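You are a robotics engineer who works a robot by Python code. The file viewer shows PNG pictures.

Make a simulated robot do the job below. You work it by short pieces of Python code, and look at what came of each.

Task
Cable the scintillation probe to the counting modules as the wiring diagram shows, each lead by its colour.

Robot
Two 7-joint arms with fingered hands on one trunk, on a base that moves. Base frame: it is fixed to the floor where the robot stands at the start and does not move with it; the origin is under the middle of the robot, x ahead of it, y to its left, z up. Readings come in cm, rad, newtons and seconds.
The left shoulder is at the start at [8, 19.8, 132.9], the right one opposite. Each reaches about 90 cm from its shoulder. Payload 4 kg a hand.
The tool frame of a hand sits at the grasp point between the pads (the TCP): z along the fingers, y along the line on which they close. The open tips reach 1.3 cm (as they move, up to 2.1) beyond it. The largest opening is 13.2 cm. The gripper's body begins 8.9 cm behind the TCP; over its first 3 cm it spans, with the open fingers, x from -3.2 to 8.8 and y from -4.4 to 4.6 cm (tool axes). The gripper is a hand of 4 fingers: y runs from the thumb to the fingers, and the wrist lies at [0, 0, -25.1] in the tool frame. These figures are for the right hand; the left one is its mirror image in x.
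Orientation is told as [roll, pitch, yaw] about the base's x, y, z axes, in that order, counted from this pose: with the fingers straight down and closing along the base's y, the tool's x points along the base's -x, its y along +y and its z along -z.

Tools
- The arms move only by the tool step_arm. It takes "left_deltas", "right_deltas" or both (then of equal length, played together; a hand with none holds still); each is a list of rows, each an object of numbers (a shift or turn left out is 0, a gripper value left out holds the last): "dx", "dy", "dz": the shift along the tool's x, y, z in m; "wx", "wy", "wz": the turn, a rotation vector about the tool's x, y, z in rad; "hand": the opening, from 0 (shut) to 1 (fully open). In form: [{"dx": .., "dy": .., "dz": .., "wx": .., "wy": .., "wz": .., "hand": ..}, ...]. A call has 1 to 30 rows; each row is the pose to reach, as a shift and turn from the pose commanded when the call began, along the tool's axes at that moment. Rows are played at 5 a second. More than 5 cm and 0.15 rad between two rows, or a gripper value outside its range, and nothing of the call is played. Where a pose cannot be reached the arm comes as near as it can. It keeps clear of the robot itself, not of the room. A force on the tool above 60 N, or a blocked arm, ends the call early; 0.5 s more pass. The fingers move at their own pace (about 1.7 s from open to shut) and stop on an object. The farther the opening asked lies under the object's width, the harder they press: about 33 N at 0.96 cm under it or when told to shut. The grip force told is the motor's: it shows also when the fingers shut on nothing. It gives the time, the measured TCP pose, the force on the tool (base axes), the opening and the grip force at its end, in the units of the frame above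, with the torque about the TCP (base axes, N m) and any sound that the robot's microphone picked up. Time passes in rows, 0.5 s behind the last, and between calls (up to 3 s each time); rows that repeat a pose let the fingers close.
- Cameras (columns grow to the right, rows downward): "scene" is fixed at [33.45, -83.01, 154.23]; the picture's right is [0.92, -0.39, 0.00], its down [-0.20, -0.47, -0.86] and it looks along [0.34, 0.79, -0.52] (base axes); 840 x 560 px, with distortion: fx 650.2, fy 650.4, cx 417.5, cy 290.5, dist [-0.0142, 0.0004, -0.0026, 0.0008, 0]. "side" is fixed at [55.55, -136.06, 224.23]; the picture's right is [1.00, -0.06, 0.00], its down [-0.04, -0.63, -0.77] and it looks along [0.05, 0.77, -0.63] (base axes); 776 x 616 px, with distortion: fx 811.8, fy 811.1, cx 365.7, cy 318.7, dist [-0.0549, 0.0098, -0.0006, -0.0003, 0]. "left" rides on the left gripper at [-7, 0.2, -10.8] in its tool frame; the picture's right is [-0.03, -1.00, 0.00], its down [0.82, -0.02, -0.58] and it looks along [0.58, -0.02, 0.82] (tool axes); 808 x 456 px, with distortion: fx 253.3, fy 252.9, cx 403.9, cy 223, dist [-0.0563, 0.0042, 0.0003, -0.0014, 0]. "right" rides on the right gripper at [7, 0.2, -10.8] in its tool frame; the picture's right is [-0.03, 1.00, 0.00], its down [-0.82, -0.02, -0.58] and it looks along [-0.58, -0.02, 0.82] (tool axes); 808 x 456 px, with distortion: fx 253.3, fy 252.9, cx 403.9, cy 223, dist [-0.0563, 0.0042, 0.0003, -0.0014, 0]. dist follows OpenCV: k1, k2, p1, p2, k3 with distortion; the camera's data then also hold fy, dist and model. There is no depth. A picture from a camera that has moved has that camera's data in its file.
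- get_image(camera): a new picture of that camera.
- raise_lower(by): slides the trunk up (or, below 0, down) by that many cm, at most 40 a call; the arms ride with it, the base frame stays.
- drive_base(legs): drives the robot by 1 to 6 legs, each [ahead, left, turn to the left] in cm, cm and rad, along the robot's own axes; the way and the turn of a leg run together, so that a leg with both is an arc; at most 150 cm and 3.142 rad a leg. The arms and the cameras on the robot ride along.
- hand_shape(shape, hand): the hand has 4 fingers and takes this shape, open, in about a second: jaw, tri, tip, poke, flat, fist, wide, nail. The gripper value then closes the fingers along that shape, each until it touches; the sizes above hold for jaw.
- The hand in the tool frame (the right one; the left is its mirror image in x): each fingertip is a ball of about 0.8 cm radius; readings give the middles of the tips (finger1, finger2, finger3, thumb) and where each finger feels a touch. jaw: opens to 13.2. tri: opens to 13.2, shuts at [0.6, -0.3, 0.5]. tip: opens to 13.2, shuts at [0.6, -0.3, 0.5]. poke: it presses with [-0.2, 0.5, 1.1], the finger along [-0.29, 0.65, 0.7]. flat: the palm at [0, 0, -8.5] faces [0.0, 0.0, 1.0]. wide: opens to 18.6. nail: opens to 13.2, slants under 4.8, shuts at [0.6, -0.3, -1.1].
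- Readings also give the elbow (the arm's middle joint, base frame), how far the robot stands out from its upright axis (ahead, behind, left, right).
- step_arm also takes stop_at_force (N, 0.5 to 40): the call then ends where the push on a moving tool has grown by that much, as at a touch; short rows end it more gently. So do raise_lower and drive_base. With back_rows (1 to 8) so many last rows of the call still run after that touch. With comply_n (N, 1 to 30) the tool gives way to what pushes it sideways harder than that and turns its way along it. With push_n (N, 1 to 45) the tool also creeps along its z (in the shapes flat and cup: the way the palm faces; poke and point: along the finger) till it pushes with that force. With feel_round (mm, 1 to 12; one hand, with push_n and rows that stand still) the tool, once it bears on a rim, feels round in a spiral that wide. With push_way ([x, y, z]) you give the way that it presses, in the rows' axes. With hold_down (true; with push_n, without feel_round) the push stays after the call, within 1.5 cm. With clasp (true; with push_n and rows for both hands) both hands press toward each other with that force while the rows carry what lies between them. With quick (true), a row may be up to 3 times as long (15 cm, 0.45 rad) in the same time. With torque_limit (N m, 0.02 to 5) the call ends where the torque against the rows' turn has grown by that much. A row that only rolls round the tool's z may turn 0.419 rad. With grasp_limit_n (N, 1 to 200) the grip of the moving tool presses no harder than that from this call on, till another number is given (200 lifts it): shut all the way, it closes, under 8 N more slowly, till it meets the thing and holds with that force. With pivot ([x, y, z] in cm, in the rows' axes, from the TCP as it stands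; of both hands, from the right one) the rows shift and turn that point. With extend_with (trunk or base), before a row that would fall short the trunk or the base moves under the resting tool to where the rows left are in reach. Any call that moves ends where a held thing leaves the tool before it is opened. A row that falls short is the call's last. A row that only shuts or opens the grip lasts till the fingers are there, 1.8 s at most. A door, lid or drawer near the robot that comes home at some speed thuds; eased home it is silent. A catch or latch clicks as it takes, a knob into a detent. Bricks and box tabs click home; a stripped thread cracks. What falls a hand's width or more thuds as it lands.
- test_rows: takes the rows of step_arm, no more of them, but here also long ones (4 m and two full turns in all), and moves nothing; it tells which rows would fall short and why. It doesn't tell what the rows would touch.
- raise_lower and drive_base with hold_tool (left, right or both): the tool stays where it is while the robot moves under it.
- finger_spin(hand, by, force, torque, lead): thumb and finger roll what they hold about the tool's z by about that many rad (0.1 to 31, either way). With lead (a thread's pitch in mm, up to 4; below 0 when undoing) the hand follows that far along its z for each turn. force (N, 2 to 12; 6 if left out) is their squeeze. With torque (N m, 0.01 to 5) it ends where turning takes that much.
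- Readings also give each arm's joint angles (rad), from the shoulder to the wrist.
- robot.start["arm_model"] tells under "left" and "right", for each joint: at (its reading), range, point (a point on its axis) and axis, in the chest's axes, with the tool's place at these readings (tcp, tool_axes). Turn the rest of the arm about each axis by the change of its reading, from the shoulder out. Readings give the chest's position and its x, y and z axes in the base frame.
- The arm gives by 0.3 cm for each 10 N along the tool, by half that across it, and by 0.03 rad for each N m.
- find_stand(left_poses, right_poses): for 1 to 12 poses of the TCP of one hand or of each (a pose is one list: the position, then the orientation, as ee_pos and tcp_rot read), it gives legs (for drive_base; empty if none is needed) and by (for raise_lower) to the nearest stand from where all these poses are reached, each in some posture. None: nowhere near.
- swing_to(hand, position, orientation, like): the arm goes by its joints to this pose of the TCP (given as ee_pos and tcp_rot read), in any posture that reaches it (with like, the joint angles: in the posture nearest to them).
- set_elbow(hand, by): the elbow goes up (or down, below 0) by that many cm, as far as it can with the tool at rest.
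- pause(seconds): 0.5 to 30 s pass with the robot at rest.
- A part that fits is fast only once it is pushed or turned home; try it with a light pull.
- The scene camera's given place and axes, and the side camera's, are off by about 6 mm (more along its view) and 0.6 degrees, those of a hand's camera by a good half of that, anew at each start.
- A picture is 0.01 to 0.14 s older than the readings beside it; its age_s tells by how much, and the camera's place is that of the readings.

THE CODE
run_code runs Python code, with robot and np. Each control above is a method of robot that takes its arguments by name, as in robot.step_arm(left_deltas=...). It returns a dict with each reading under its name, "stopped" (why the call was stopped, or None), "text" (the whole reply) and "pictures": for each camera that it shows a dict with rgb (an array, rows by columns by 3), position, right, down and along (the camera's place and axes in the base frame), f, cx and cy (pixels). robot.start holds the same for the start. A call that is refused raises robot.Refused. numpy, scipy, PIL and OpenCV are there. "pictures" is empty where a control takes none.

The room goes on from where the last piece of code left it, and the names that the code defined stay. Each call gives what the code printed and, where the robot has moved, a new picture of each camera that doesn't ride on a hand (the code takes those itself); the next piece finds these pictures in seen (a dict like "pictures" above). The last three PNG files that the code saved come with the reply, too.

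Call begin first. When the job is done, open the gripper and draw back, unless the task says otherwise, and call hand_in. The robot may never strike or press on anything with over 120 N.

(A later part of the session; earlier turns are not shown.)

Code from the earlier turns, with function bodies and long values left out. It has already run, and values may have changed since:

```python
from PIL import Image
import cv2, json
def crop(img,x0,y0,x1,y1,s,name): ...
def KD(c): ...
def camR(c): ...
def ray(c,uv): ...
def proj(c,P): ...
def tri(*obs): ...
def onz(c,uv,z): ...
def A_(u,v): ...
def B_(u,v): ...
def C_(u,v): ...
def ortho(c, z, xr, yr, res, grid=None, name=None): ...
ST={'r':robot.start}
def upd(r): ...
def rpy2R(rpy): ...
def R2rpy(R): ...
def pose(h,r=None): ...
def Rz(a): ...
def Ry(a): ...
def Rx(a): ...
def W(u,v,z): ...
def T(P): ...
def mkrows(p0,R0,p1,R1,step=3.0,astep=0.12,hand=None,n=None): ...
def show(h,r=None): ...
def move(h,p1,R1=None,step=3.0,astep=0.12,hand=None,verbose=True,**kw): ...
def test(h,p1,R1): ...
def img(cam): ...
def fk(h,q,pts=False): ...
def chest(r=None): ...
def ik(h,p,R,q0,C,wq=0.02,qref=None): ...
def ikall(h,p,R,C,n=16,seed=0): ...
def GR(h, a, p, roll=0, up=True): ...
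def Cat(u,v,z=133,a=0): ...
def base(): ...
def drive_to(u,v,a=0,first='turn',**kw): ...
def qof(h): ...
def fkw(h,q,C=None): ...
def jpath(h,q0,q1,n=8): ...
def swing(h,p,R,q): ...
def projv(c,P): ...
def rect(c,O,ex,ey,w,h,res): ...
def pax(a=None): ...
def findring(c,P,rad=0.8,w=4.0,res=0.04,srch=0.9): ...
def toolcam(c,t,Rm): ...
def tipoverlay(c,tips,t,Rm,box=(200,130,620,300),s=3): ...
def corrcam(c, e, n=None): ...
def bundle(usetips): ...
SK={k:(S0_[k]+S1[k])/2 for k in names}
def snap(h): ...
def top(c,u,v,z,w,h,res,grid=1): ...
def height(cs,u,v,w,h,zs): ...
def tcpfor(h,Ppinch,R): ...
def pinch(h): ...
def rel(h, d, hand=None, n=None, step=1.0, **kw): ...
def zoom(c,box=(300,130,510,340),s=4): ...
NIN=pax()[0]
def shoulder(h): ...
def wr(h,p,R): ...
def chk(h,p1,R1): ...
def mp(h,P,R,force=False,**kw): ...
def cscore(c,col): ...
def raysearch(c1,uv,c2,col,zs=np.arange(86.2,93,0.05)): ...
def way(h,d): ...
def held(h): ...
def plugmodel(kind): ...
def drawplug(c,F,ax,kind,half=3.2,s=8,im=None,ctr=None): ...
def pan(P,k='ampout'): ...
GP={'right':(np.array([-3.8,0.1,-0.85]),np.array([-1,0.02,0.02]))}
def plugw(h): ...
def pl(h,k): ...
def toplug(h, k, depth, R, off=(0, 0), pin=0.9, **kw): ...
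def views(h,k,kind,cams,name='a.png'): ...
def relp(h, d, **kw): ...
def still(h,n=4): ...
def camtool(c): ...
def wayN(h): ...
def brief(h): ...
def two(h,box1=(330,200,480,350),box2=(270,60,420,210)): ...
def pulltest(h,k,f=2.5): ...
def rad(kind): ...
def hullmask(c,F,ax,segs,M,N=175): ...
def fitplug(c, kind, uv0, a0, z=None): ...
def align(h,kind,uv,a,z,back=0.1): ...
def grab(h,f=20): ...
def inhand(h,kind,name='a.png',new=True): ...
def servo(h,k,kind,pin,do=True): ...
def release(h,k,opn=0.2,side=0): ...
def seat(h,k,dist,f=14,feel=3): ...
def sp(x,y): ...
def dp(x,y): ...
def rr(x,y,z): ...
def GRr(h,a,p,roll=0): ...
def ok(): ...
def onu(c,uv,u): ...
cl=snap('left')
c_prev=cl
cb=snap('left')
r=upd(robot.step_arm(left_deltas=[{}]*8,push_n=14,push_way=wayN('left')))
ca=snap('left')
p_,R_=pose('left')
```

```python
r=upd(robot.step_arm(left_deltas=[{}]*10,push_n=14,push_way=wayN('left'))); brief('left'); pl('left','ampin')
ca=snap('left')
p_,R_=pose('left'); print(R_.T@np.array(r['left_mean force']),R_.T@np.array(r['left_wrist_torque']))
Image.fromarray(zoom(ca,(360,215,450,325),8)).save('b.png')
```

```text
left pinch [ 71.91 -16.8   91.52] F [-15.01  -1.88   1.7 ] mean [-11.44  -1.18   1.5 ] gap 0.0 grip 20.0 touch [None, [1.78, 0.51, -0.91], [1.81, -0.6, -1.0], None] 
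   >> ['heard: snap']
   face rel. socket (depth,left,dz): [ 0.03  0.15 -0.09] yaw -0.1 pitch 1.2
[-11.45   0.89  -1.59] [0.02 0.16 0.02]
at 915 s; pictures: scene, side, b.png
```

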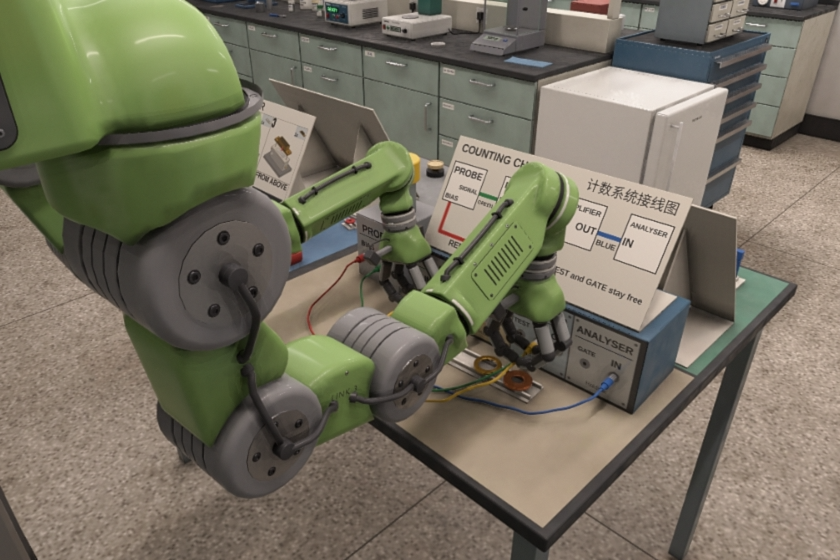

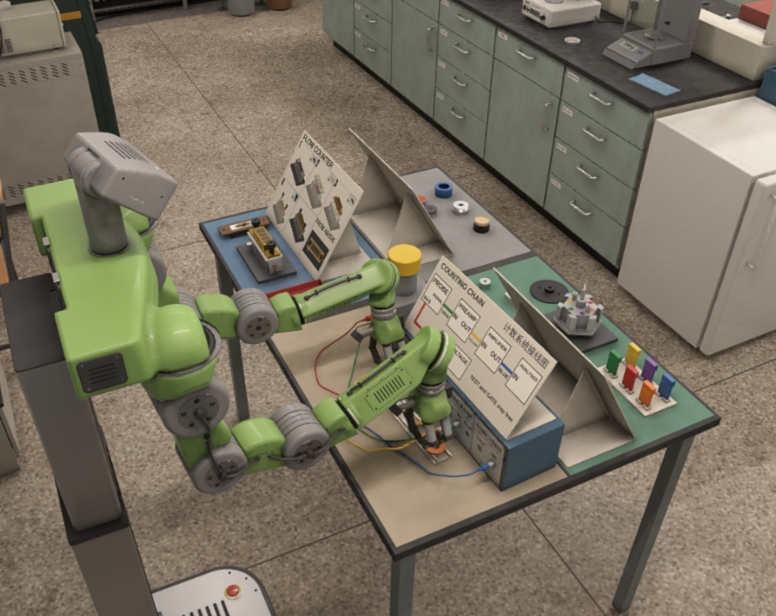

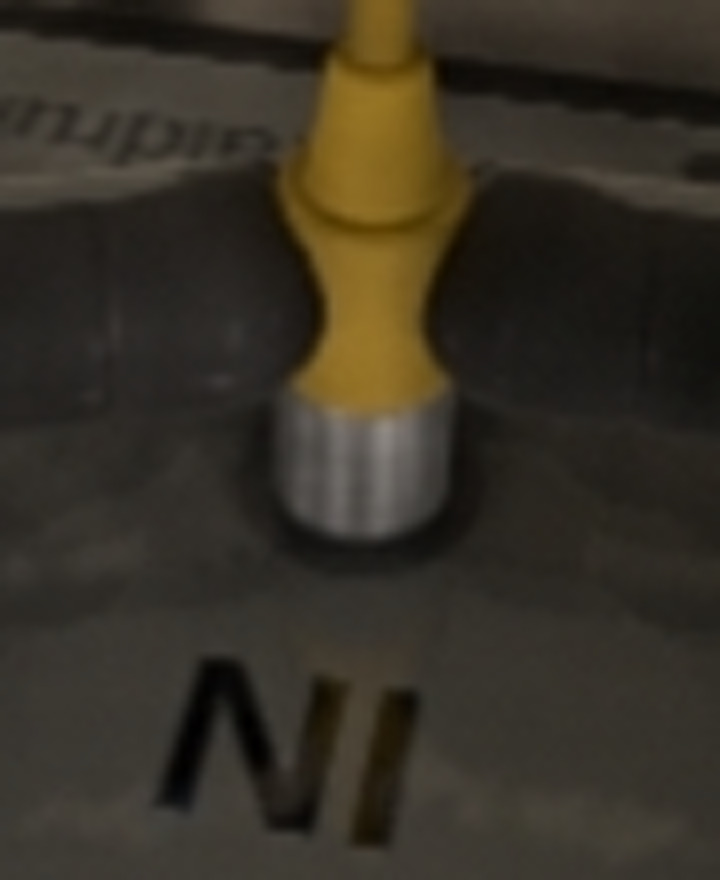

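```python
release('left','ampin',0.16,side=0.5); brief('right')
```

```text
left pinch [ 71.71 -16.92  91.74] F [2.51 0.1  0.1 ] mean [ 2.35 -0.28 -0.33] gap 0.0 grip 20.1 touch [None, [1.92, 0.47, -0.95], [1.88, -0.46, -0.86], None] 
   face rel. socket (depth,left,dz): [-0.18  0.04  0.13] yaw 0.1 pitch 1.1
left pinch [ 71.75 -16.93  91.71] F [-2.13 -0.24  0.5 ] mean [-2.19 -0.53 -0.27] gap 0.0 grip 19.8 touch [None, [1.76, 0.49, -0.89], [1.85, -0.47, -0.91], None] 
left pinch [ 71.74 -16.92  91.72] F [0.36 0.93 0.3 ] mean [-0.16 -0.    0.17] gap 2.22 grip 0.1 touch None 
left pinch [ 71.51 -16.86  92.14] F [-0.98 -0.05  0.1 ]  gap 2.21 grip 0.0 touch None 
left pinch [ 70.69 -16.35  94.82] F [-0.13 -0.06  0.  ]  gap 2.21 grip 0.1 touch None 
left pinch [ 66.83 -16.64  96.93] F [0.54 0.   0.1 ]  gap 2.21 grip 0.0 touch None 
right pinch [ 66.04 -45.87  97.46] F [-0.05 -0.41 -0.9 ]  gap 0.01 grip 20.1 touch [None, [-1.91, 0.51, -1.0], [-1.77, -0.57, -0.98], None]
at 923 s; pictures: scene, side, b.png
```

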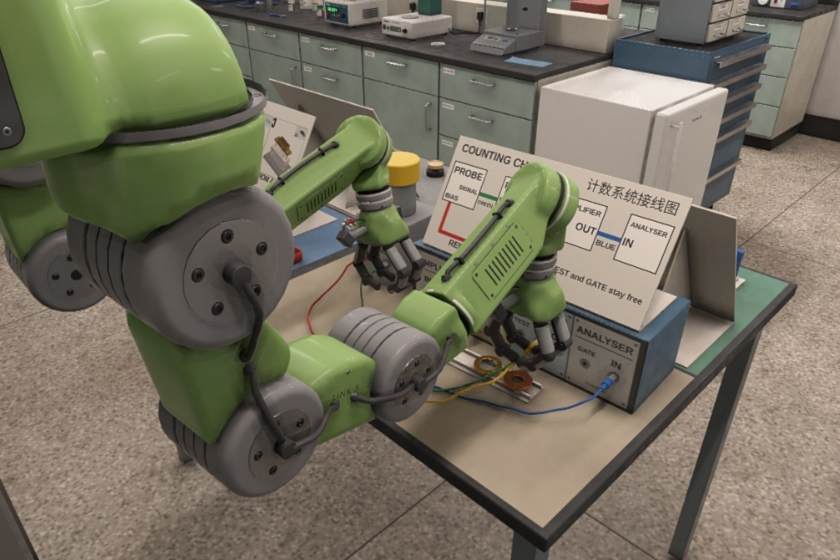

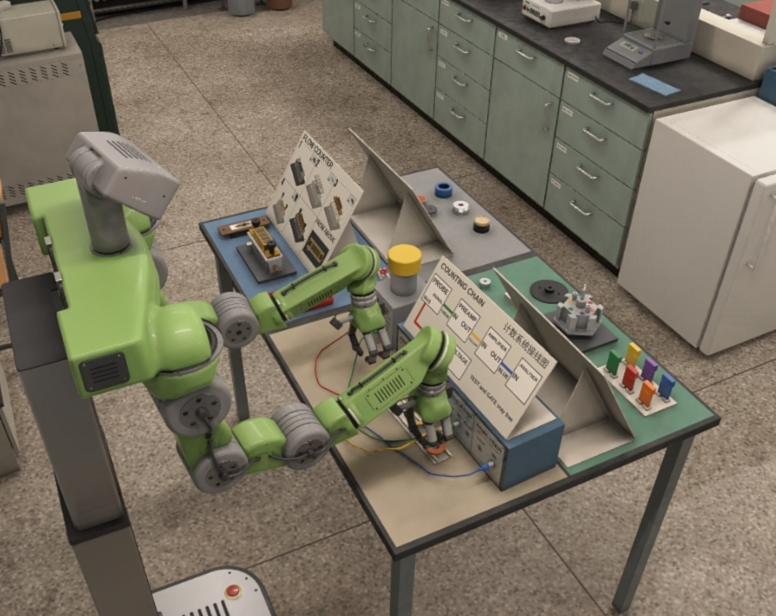

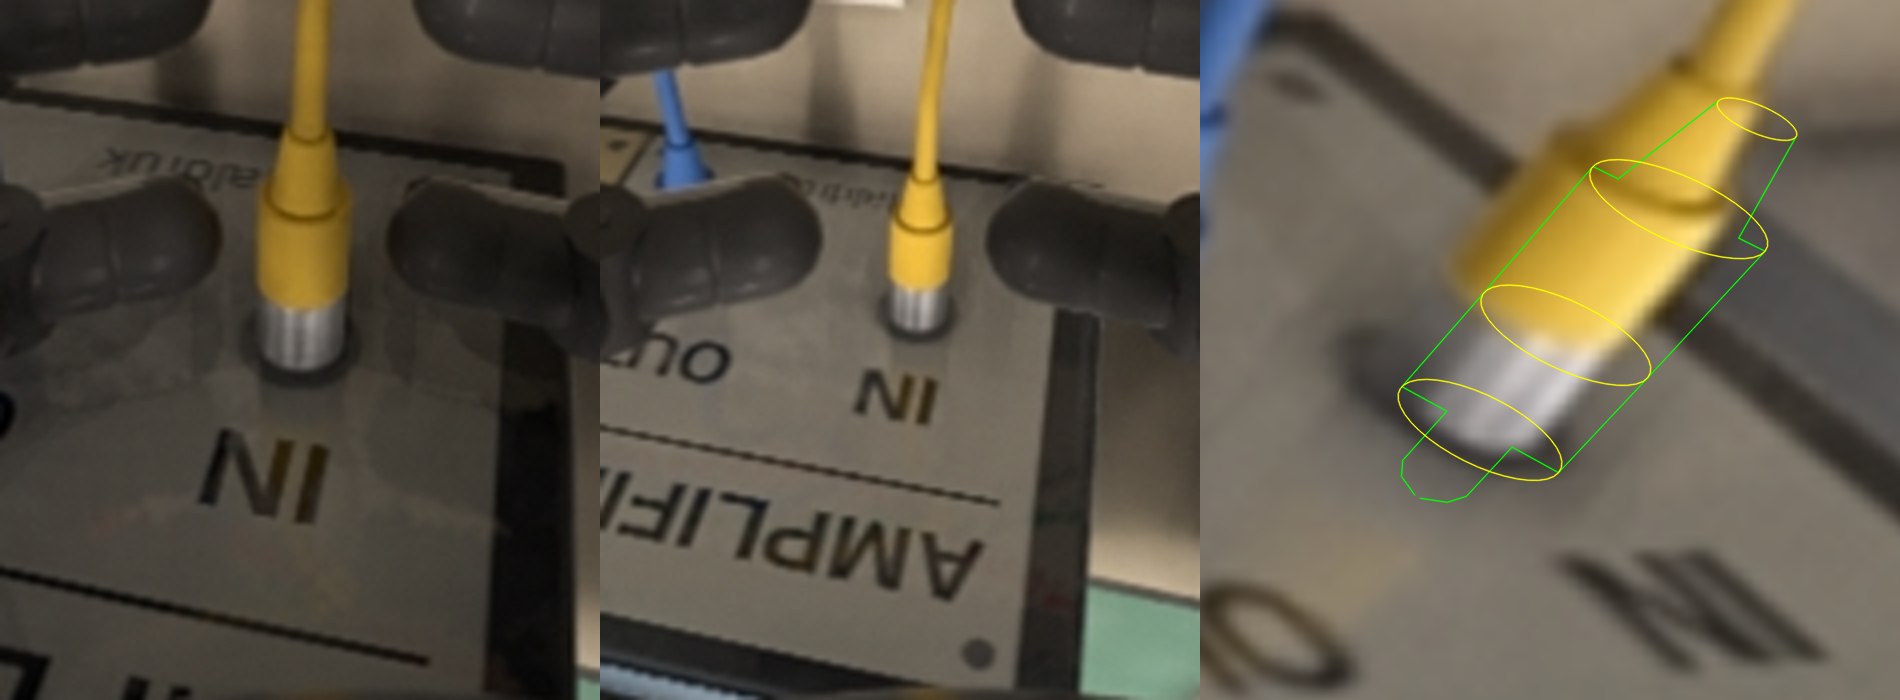

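```python
mp('left',(62,-12,101),GR('left',-150,90),step=2,hand=0.0)
mp('left',(60,-8,102),GR('left',-110,70),step=2)
mp('left',(63,-20,101),GR('left',-80,20),step=2)
mp('left',(66.5,-26,96.6),GR('left',-80,12),step=1.5,stop_at_force=4)
r=mp('right',(67.5,-45.5,94),GR('right',182.2,91,roll=-22),step=0.8,astep=0.05,stop_at_force=4); print(held('right'))
inhand('right','yellow')
Image.fromarray(np.vstack([ST['c_left']['rgb'],ST['c_right']['rgb']])).save('b.png')
```

```text
left pinch [ 62.08 -11.99 100.88] F [ 0.41 -0.59  0.1 ]  gap 0.0 grip 19.5 touch None 
    q [-0.045, -0.157, 1.473, 0.653, 1.054, -2.585, 0.061] reach 44 50
left pinch [ 59.94  -7.87 102.2 ] F [ 1.28  0.25 -0.2 ]  gap 0.0 grip 20.1 touch None 
    q [0.197, -0.028, 1.634, 0.234, 1.452, -2.67, 0.689] reach 44 47
left pinch [ 62.88 -20.1  100.81] F [-0.02  0.22  0.4 ]  gap 0.0 grip 20.4 touch None 
    q [0.283, -0.187, 1.421, 0.34, 1.904, -2.049, 0.654] reach 45 50
left pinch [ 66.76 -26.06  96.72] F [ 0.34 -0.24  0.6 ]  gap 0.0 grip 19.8 touch None 
    q [0.164, 0.035, 1.086, 0.274, 1.948, -1.834, 0.407] reach 44 56
right pinch [ 67.5  -45.53  94.12] F [-0.18 -1.   -1.  ]  gap 0.01 grip 19.6 touch [None, [-1.89, 0.46, -0.98], [-1.81, -0.6, -1.01], None] 
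    q [0.084, 0.169, 0.894, 0.782, 1.278, -2.353, -0.712] reach 48 52
True
at 935 s; pictures: scene, side, a.png, b.png
```

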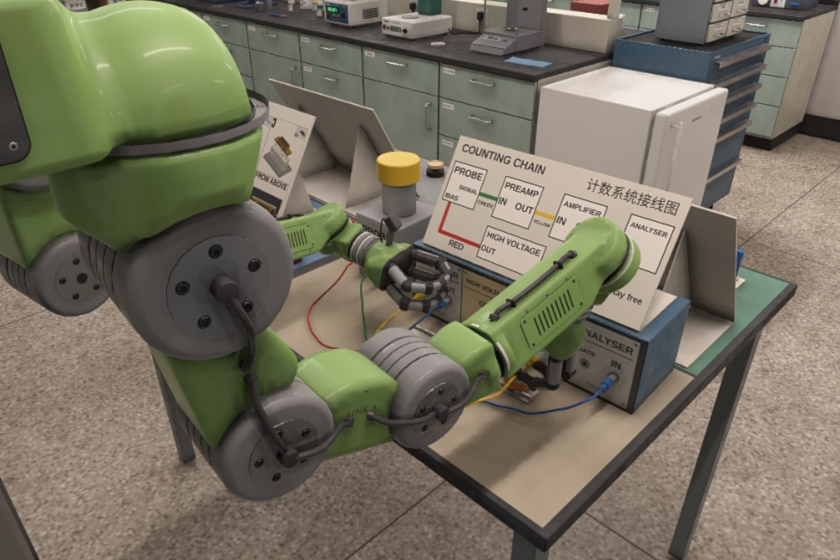

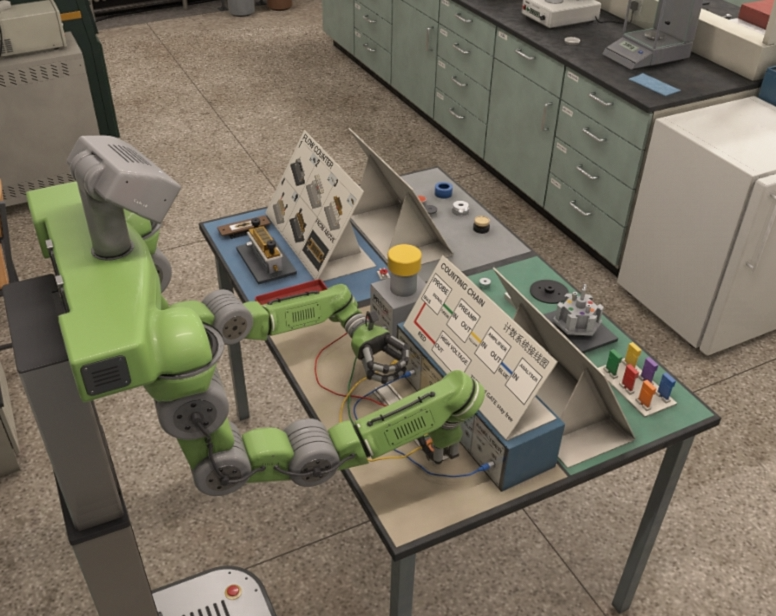

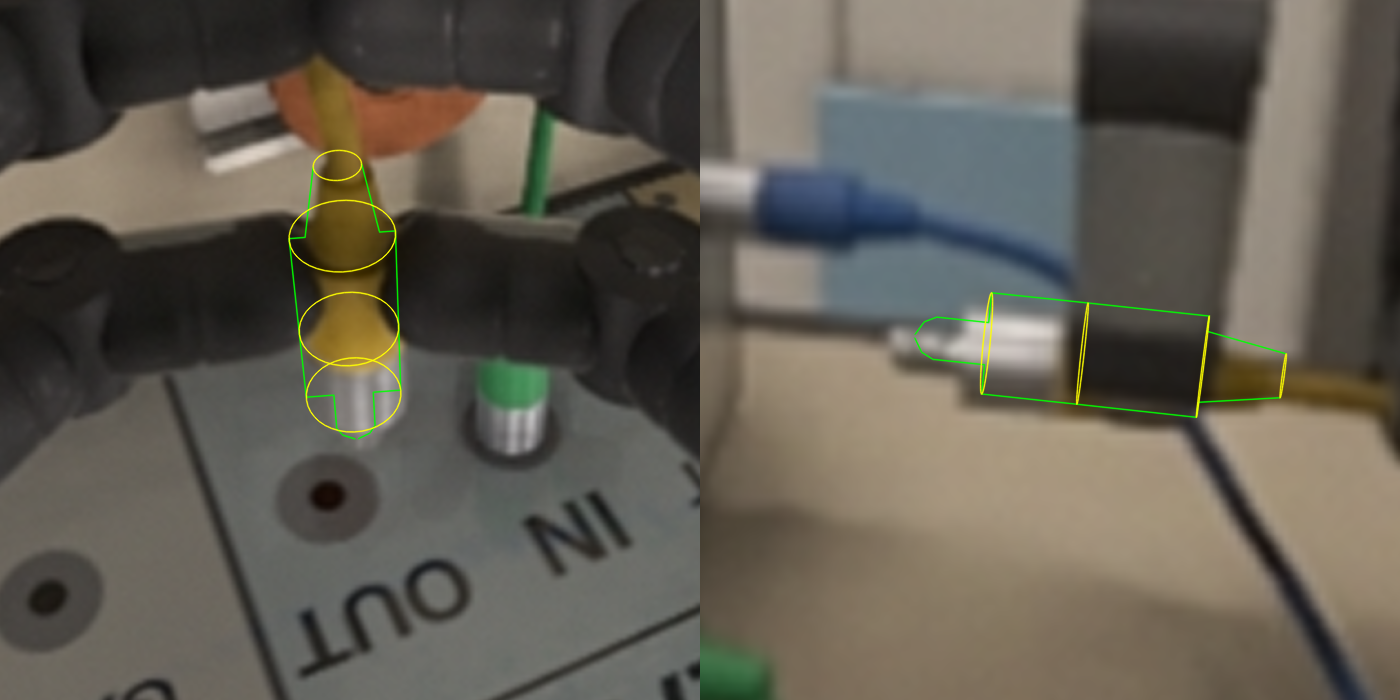

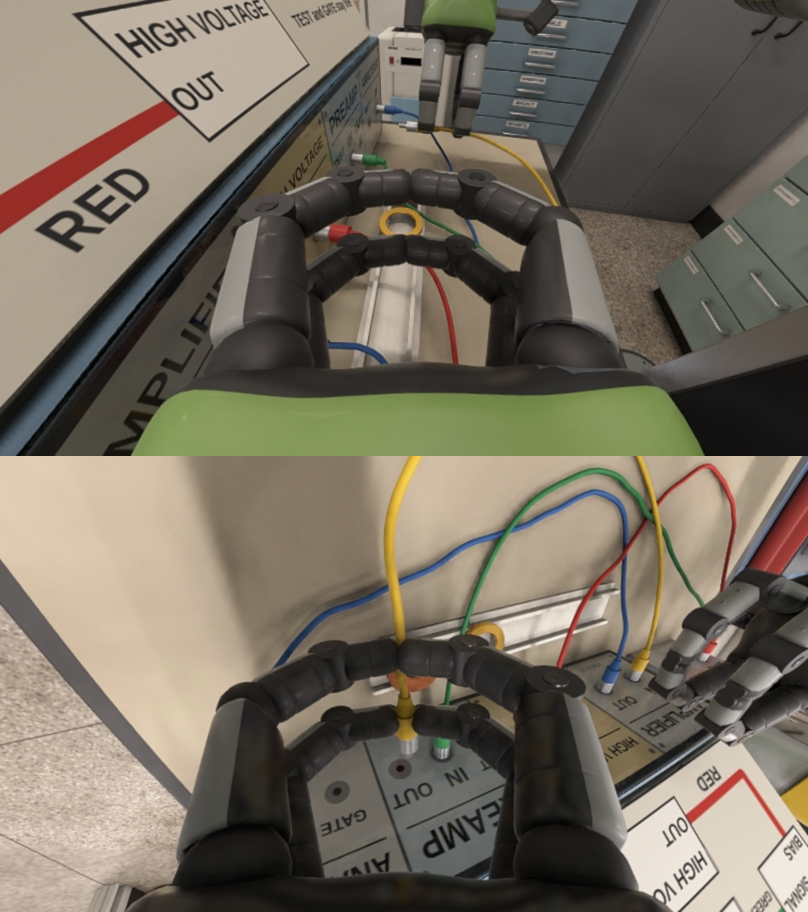

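```python
GP['right']=(np.array([-4.13,0.08,-0.89]),np.array([-1.,0.02,0.0]))
r=toplug('right','preout',-2.4,GR('right',182.2,90.5,roll=-22),pin=1.0,step=0.6,astep=0.05,stop_at_force=3)
e_=servo('right','preout','yellow',1.0,do=False)
inhand('right','yellow')
Image.fromarray(np.hstack([zoom(ST['c_left'],(320,90,440,200),6),zoom(ST['c_right'],(345,210,505,320),6)])).save('b.png')
```

```text
right pinch [ 70.83 -45.33  91.54] F [ 0.03  0.63 -0.7 ]  gap 0.01 grip 20.1 touch [None, [-1.9, 0.47, -0.92], [-1.79, -0.55, -1.09], None] 
   face rel. socket (depth,left,dz): [-2.34 -0.01 -0.15] yaw -0.1 pitch 0.6
ring score 18 r 0.92 ring-SK [ 0.   -0.02 -0.35] ring - tip (depth,left,up) [1.53 0.21 0.04]
at 937 s; pictures: scene, side, a.png, b.png
```

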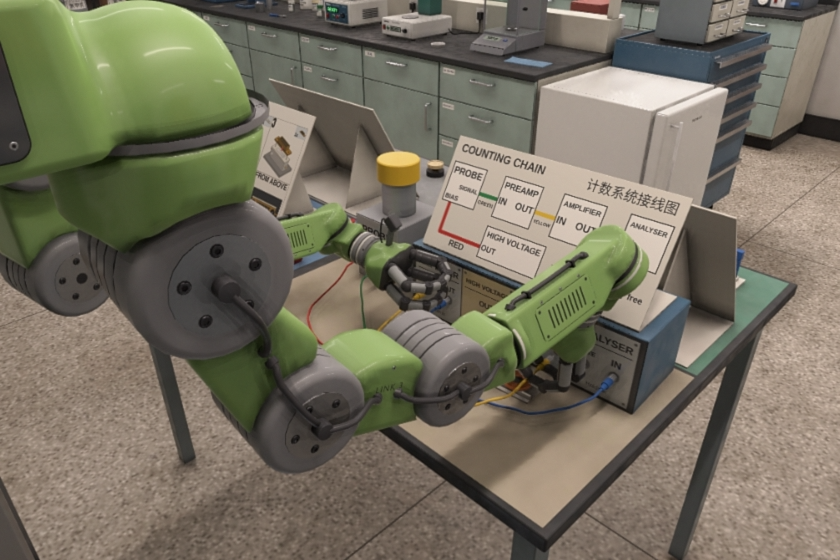

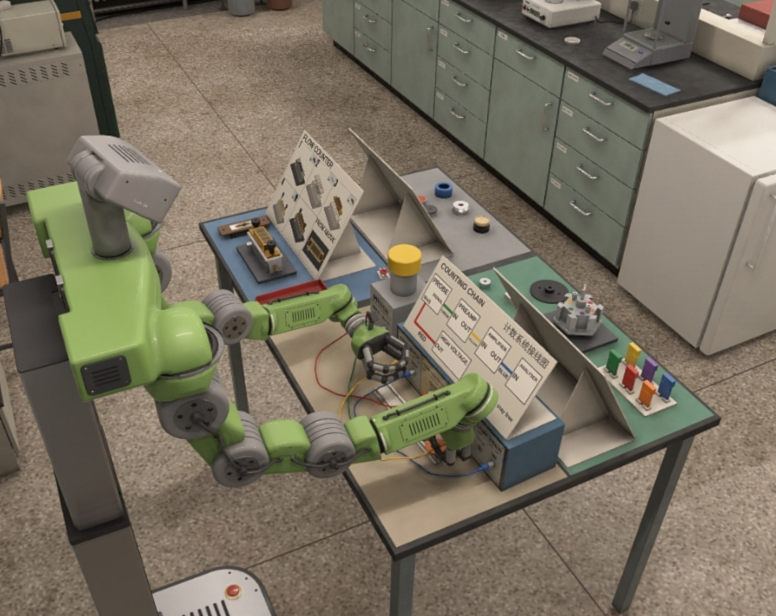

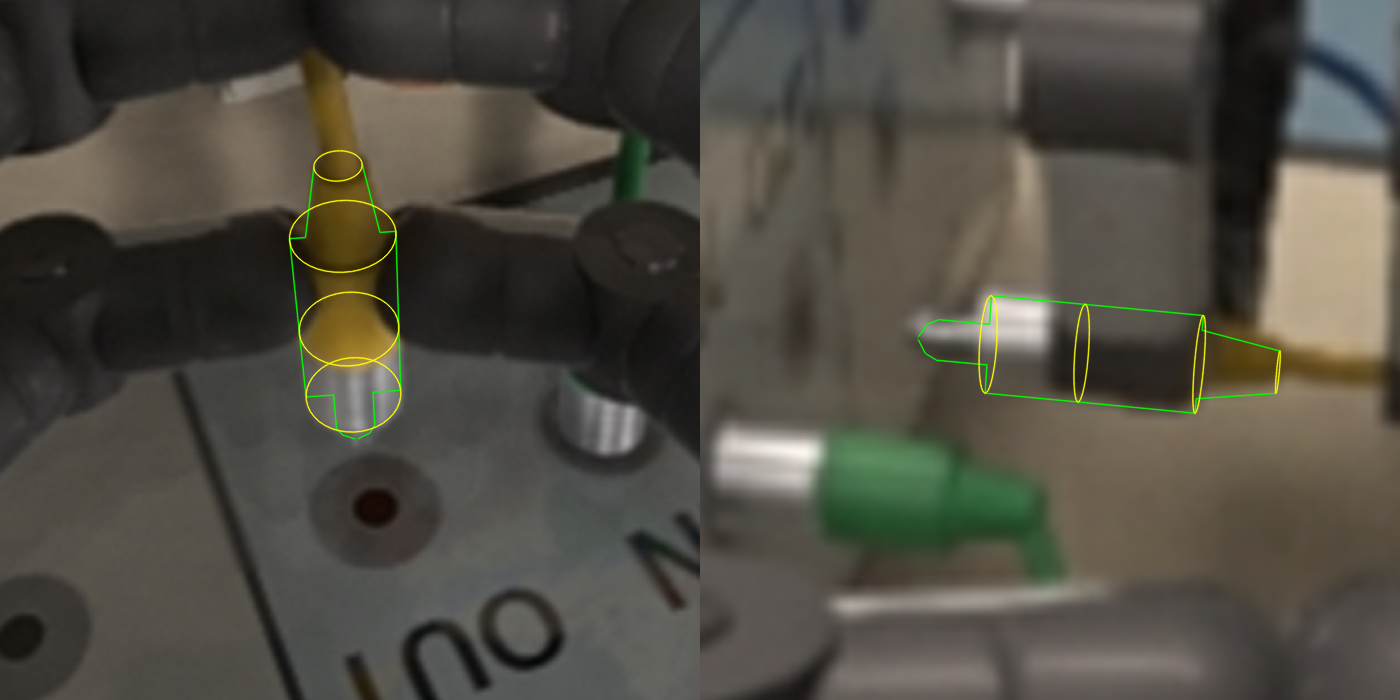

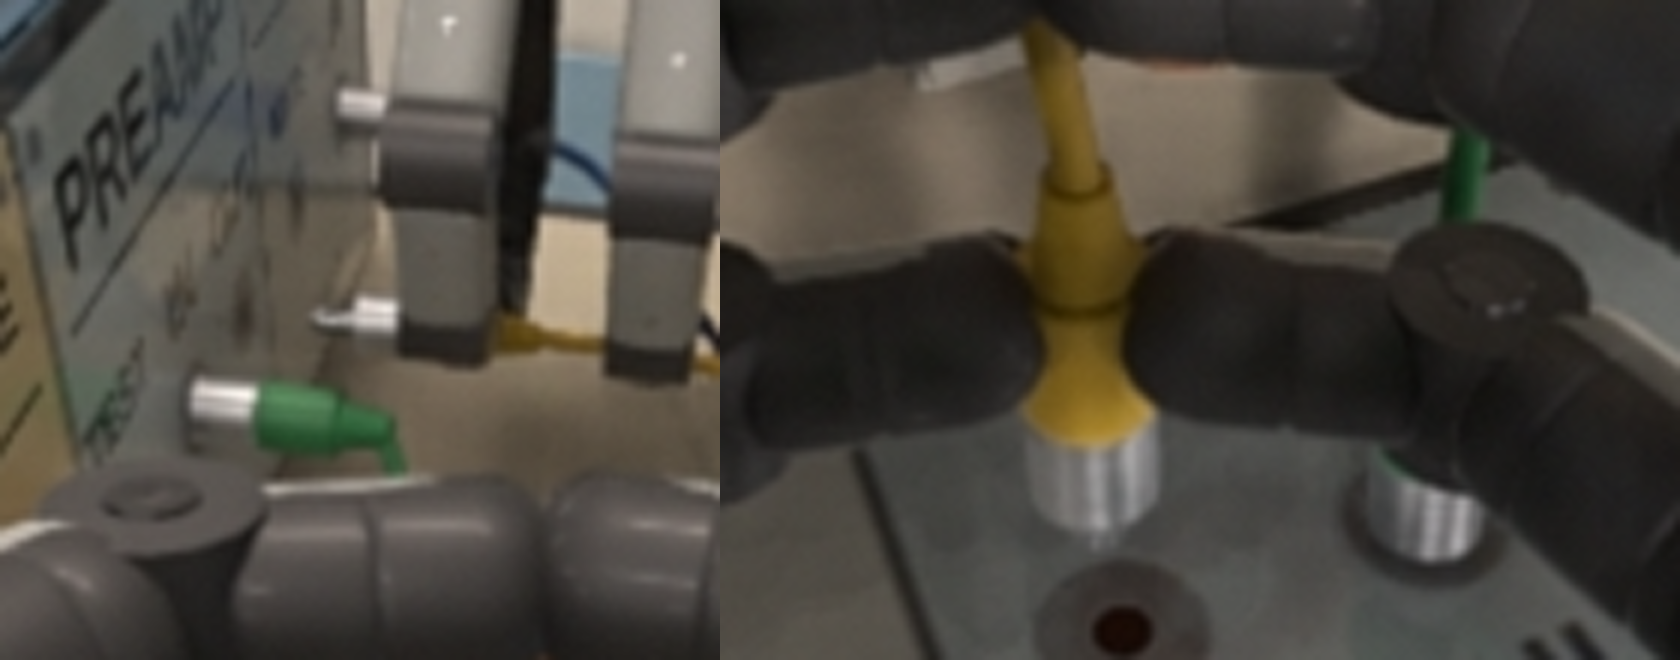

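```python
relp('right',[0.9,0.2,0.05],n=4); brief('right'); pl('right','preout')
e_=servo('right','preout','yellow',1.0,do=False); ca=ST['c_right']
relp('right',[1.4,0,0],step=0.15,stop_at_force=4); brief('right'); pl('right','preout')
cb=snap('right'); cl=snap('left')
Image.fromarray(np.hstack([zoom(ca,(360,215,450,325),6),zoom(cb,(360,215,450,325),6),zoom(cl,(320,90,440,200),6)])).save('b.png')
```

```text
right pinch [ 71.66 -44.95  91.47] F [-0.19  0.07 -0.4 ]  gap 0.01 grip 20.1 touch [None, [-1.93, 0.49, -0.95], [-1.92, -0.59, -1.07], None] 
   face rel. socket (depth,left,dz): [-1.5   0.32 -0.22] yaw -0.0 pitch 0.7
ring score 13 r 0.91 ring-SK [-0.   -0.06 -0.11] ring - tip (depth,left,up) [ 0.53 -0.11  0.13]
right pinch [ 72.45 -45.14  91.67] F [-0.05 -0.41 -0.5 ]  gap 0.01 grip 20.3 touch [None, [-1.92, 0.49, -0.89], [-1.86, -0.63, -1.06], None] STOP
   >> ["stopped in row 8 (right hand): the force on the tool changed by as much as was asked; the commanded pose now lies on the row's line, as far along as the tool got"]
   face rel. socket (depth,left,dz): [-0.72  0.1  -0.01] yaw 0.1 pitch 0.9
at 940 s; pictures: scene, side, b.png
```

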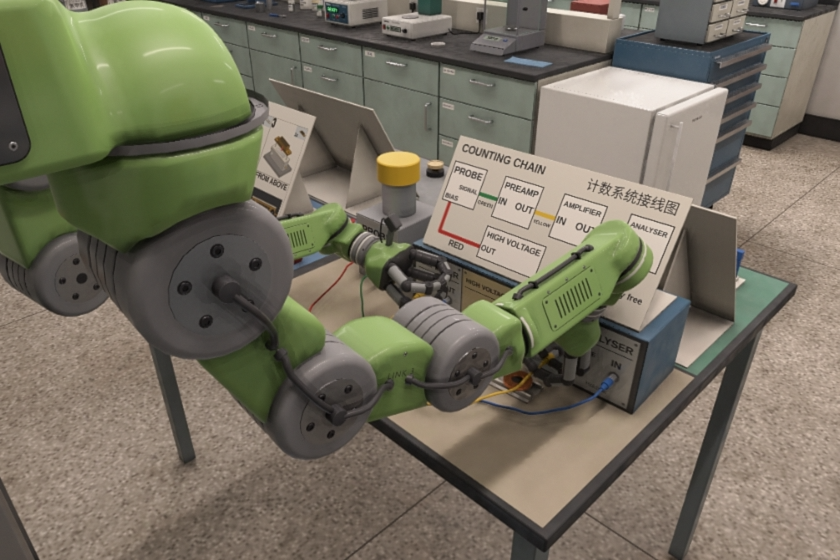

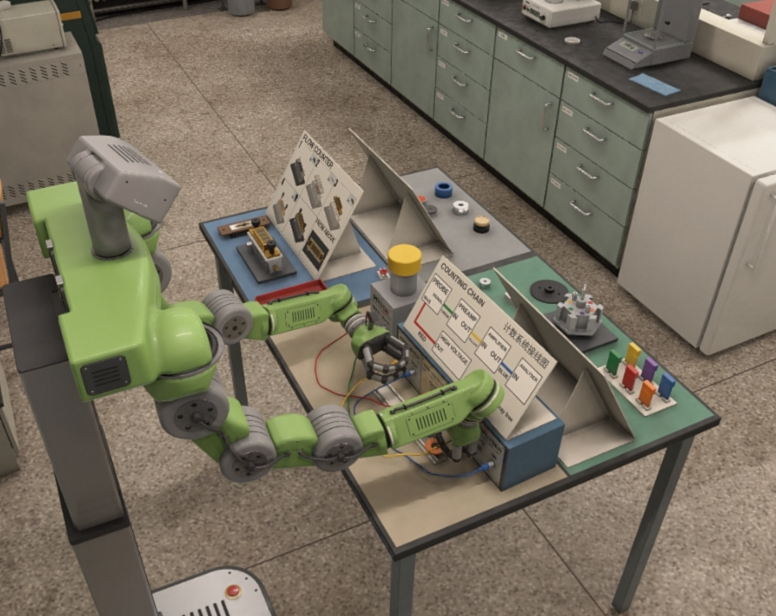

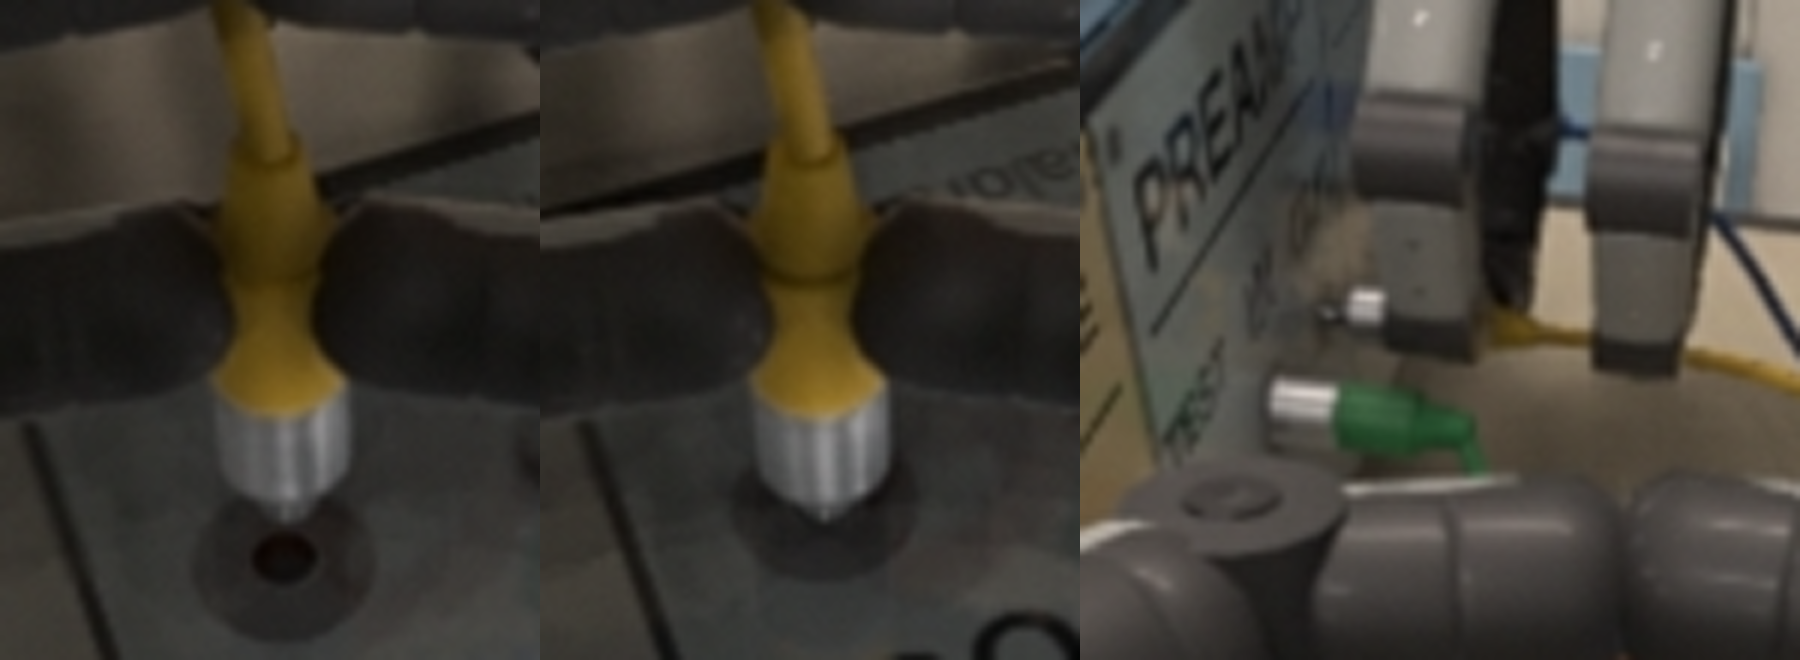

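```python
r=upd(robot.step_arm(right_deltas=[{}]*16,push_n=14,push_way=wayN('right'))); brief('right'); pl('right','preout')
p_,R_=pose('right'); print(R_.T@np.array(r['right_mean force']),R_.T@np.array(r['right_wrist_torque']))
cb=snap('right'); cl=snap('left')
Image.fromarray(np.hstack([zoom(cb,(360,215,450,325),6),zoom(cl,(320,90,440,200),6)])).save('b.png')
```

```text
right pinch [ 73.28 -45.06  91.58] F [-15.57  -1.66   2.9 ] mean [-9.95 -1.25  1.04] gap 0.01 grip 20.1 touch [None, [-1.76, 0.48, -1.07], [-1.8, -0.63, -0.99], None] 
   >> ['heard: snap']
   face rel. socket (depth,left,dz): [ 0.12  0.12 -0.09] yaw -0.0 pitch 0.8
[ 9.99 -0.41 -1.36] [-0.   -0.23 -0.02]
at 944 s; pictures: scene, side, b.png
```

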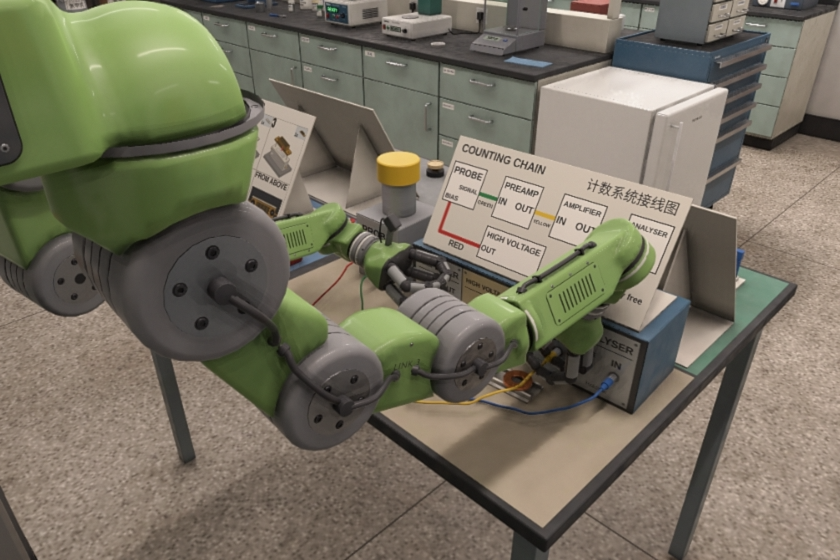

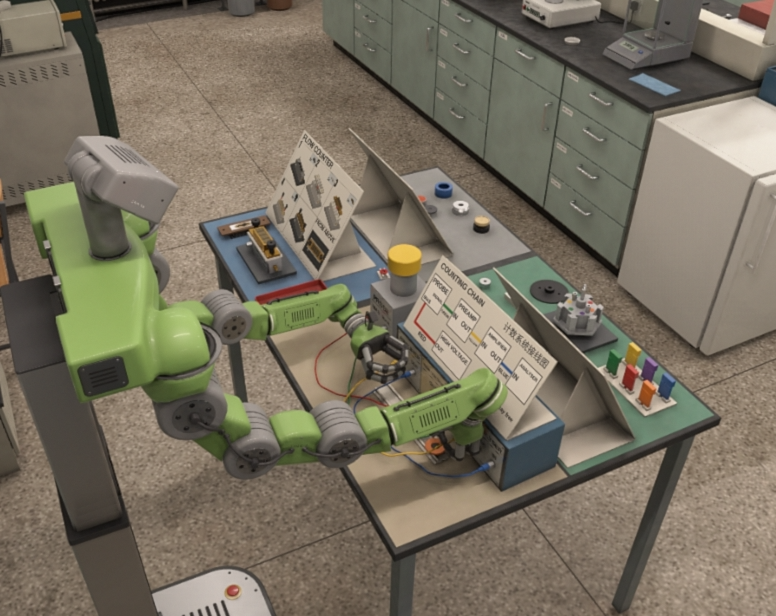

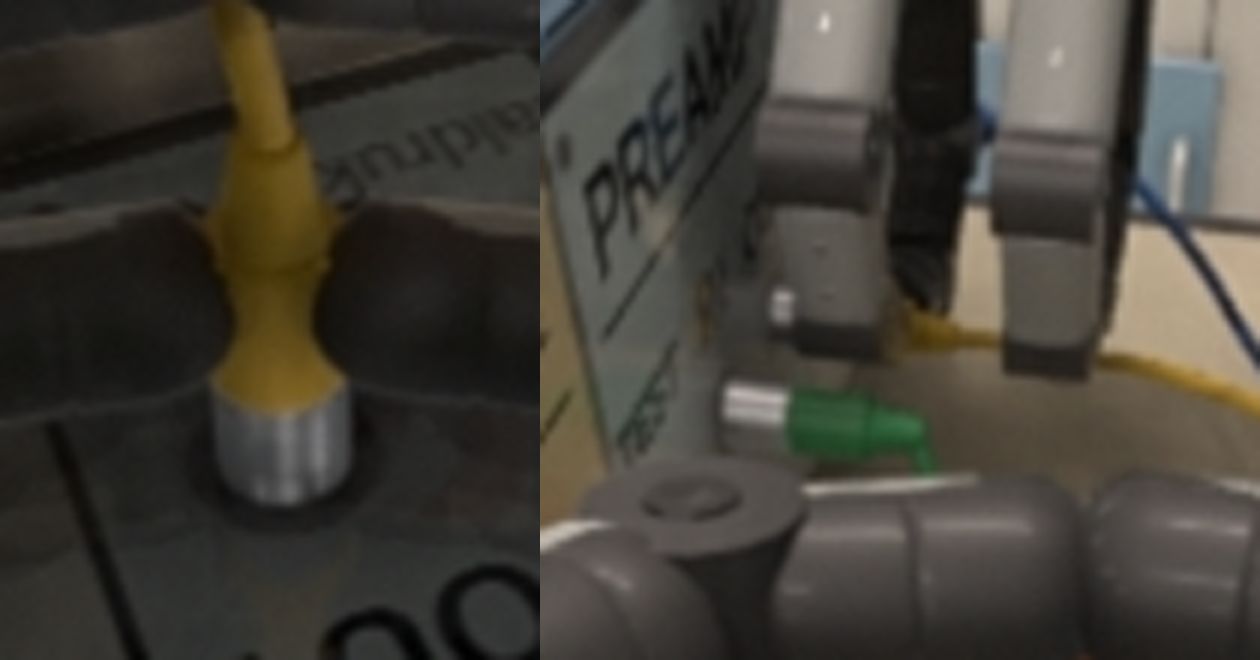

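```python
h='right'; D='right_deltas'
pulltest(h,'preout')
upd(robot.step_arm(**{D:[{}]*6},push_n=2,push_way=wayN(h))); brief(h)
upd(robot.step_arm(**{D:[{'hand':0.16}]*3})); brief(h)
c1=snap(h)
relp(h,[-0.3,-0.25,0.6],step=0.3); brief(h)
relp(h,[-0.7,-1.0,2.6],step=0.6); brief(h)
relp(h,[-4,0,3],step=1); brief(h)
c2=snap(h); cl=snap('left')
Image.fromarray(np.hstack([zoom(c1,(330,190,480,355),4),zoom(c2,(330,190,480,355),4),zoom(cl,(320,90,440,200),6)])).save('b.png')
```

```text
right pinch [ 73.03 -44.92  91.63] F [ 2.27 -0.78  0.  ] mean [ 2.7  -0.96  0.41] gap 0.01 grip 19.6 touch [None, [-1.78, 0.57, -0.94], [-1.85, -0.55, -0.94], None] 
   face rel. socket (depth,left,dz): [-0.13  0.28 -0.04] yaw -0.0 pitch 0.8
right pinch [ 73.07 -44.93  91.59] F [-3.58 -0.11  1.3 ] mean [-2.02 -0.8   0.76] gap 0.01 grip 20.0 touch [None, [-1.75, 0.44, -0.93], [-1.79, -0.61, -1.05], None] 
right pinch [ 73.16 -45.01  91.6 ] F [-0.41  0.05  0.6 ] mean [-1.37 -0.13  0.27] gap 2.14 grip 0.1 touch None 
right pinch [ 72.88 -45.21  92.18] F [ 0.68  0.38 -0.4 ]  gap 2.14 grip 0.1 touch None 
right pinch [ 72.24 -46.37  94.67] F [ 0.22  0.02 -1.2 ]  gap 2.14 grip 0.2 touch None 
right pinch [ 68.19 -46.48  97.82] F [ 0.45 -0.5  -0.5 ]  gap 2.14 grip 0.1 touch None
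at 952 s; pictures: scene, side, b.png
```

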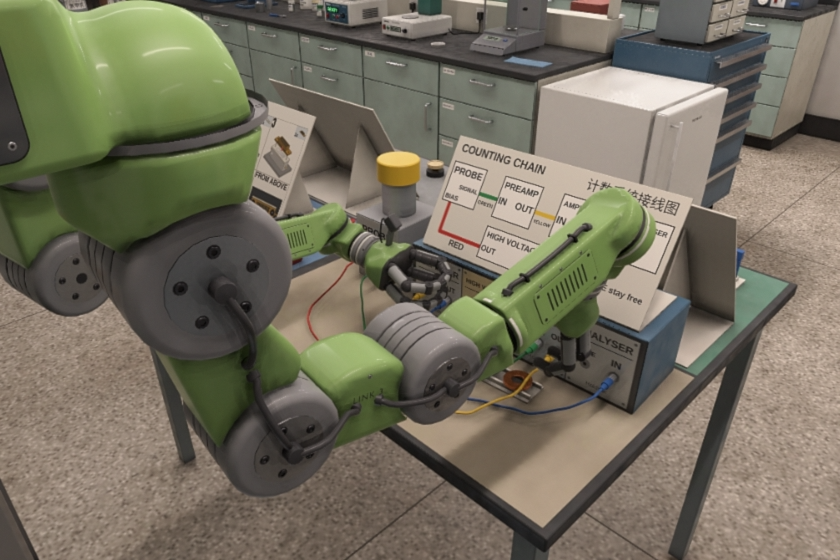

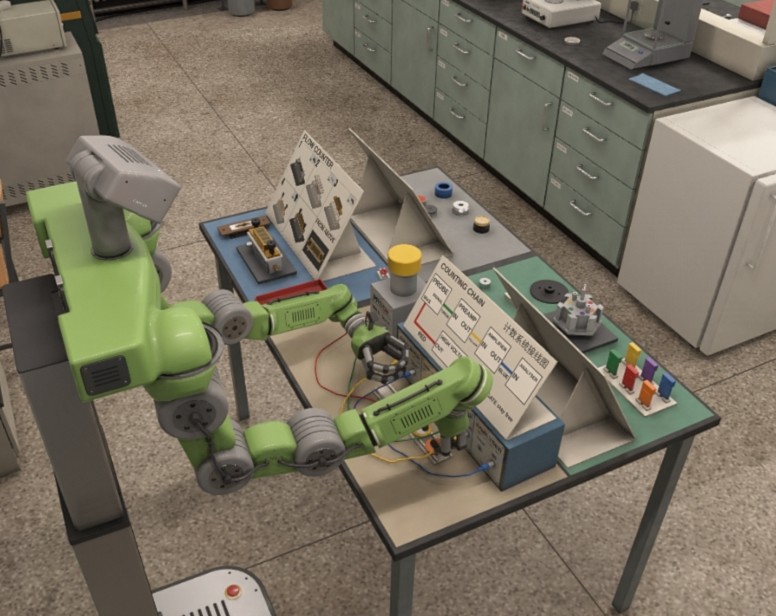

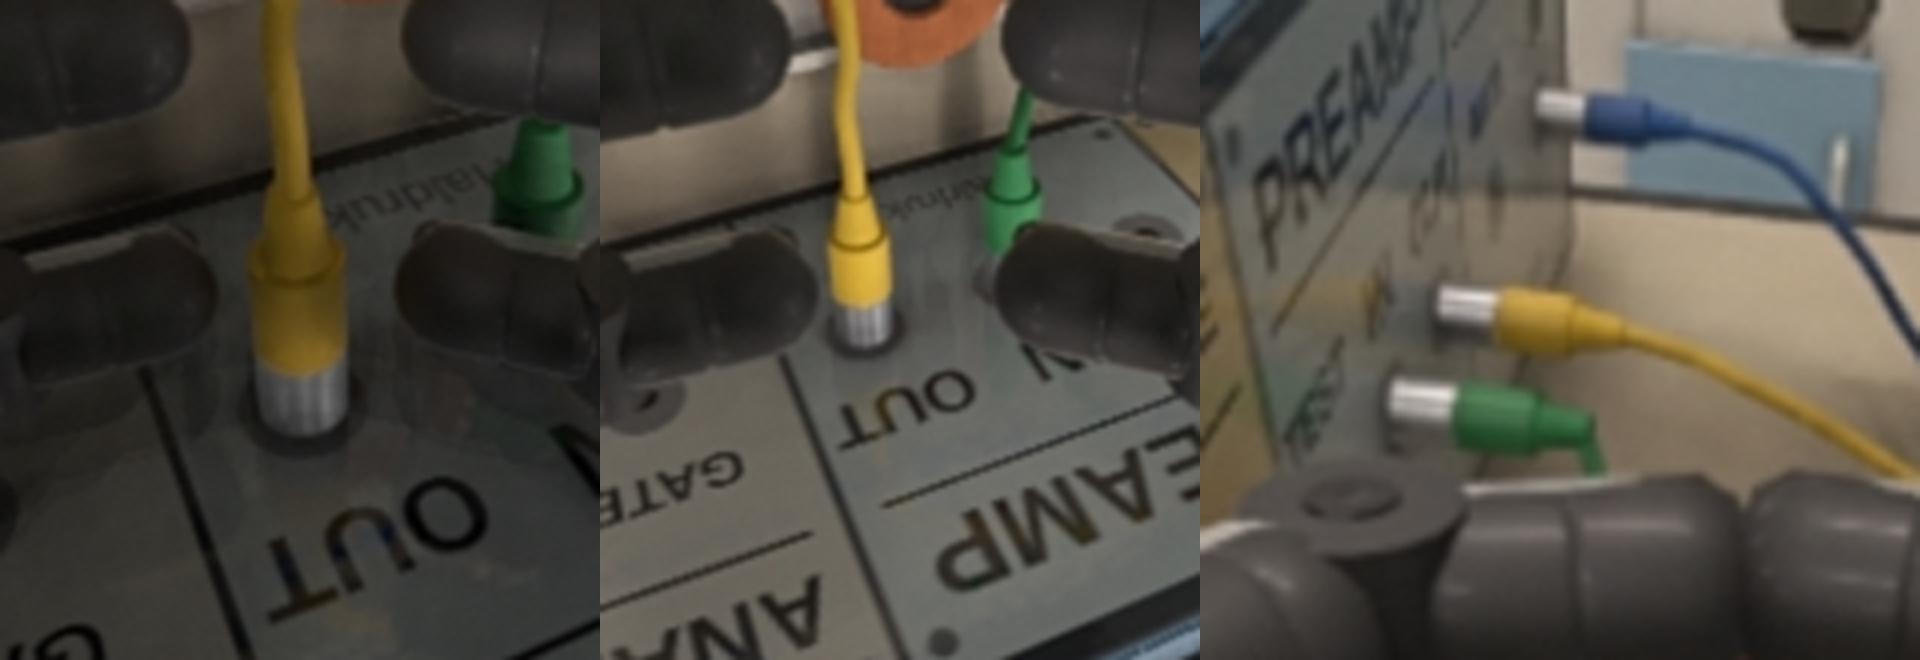

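```python
mp('right',(62,-50,101),GR('right',170,90),step=2)
shots=[]
def shot(c,ks):
    for k in ks:
        u_=projv(c,SK[k]-NIN*1.5); d_=np.linalg.norm(SK[k]-c['position']); hw=int(max(22,4.0/d_*c['f']))
        x0,y0=int(u_[0]),int(u_[1]); im=cv2.resize(c['rgb'][max(0,y0-hw):y0+hw,max(0,x0-hw):x0+hw],(400,400),interpolation=cv2.INTER_CUBIC).copy()
        cv2.putText(im,k,(8,24),0,.8,(255,0,255),2); shots.append(im)
c=snap('left'); shot(c,['anin','preout','prein'])
mp('left',(66,-12,98),GR('left',-80,14),step=1.5,stop_at_force=4); c=snap('left'); shot(c,['hv'])
mp('left',(65.5,-2,98),GR('left',-80,14),step=1.5,stop_at_force=4); c=snap('left'); shot(c,['ampout','ampin'])
mp('left',(62,-2,102),GR('left',-95,50),step=2,stop_at_force=4)
mp('left',(64,0,101),GR('left',-150,90),step=2,stop_at_force=4,hand=0.5)
mp('left',(67,-1.5,100),GR('left',-176,90),step=2,stop_at_force=4); c=snap('left'); shot(c,['sig','bias'])
Image.fromarray(np.vstack([np.hstack(shots[:4]),np.hstack(shots[4:])])).save('a.png')
```

```text
right pinch [ 62.05 -50.02 101.03] F [-0.45  0.5  -0.6 ]  gap 2.14 grip 0.0 touch None 
    q [-0.016, -0.148, 1.419, 0.714, 1.086, -2.621, -0.302] reach 44 52
left pinch [ 65.78 -11.97  97.74] F [-0.12 -0.6   0.5 ]  gap 0.0 grip 20.2 touch None 
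    q [0.44, 0.215, 0.958, 0.241, 2.077, -2.222, 0.569] reach 47 58
left pinch [65.67 -2.04 98.14] F [-0.37 -0.39 -0.3 ]  gap 0.0 grip 19.7 touch None 
    q [0.607, 0.534, 0.695, 0.155, 2.215, -2.498, 0.679] reach 50 62
left pinch [ 62.02  -1.97 101.94] F [ 0.3  -0.33  0.8 ]  gap 0.0 grip 19.8 touch None 
    q [0.456, 0.276, 1.312, 0.182, 1.984, -2.875, 1.009] reach 52 61
left pinch [ 63.92  -0.15 100.99] F [-0.44 -0.58 -0.7 ]  gap 6.58 grip 0.1 touch None 
    q [0.215, 0.054, 1.312, 0.663, 1.201, -2.752, -0.058] reach 47 53
left pinch [ 67.08  -1.38 100.1 ] F [-0.35 -0.08 -0.1 ]  gap 6.58 grip 0.0 touch None 
    q [0.19, 0.182, 1.147, 0.642, 1.058, -2.597, -0.628] reach 47 50
at 972 s; pictures: scene, side, a.png
```

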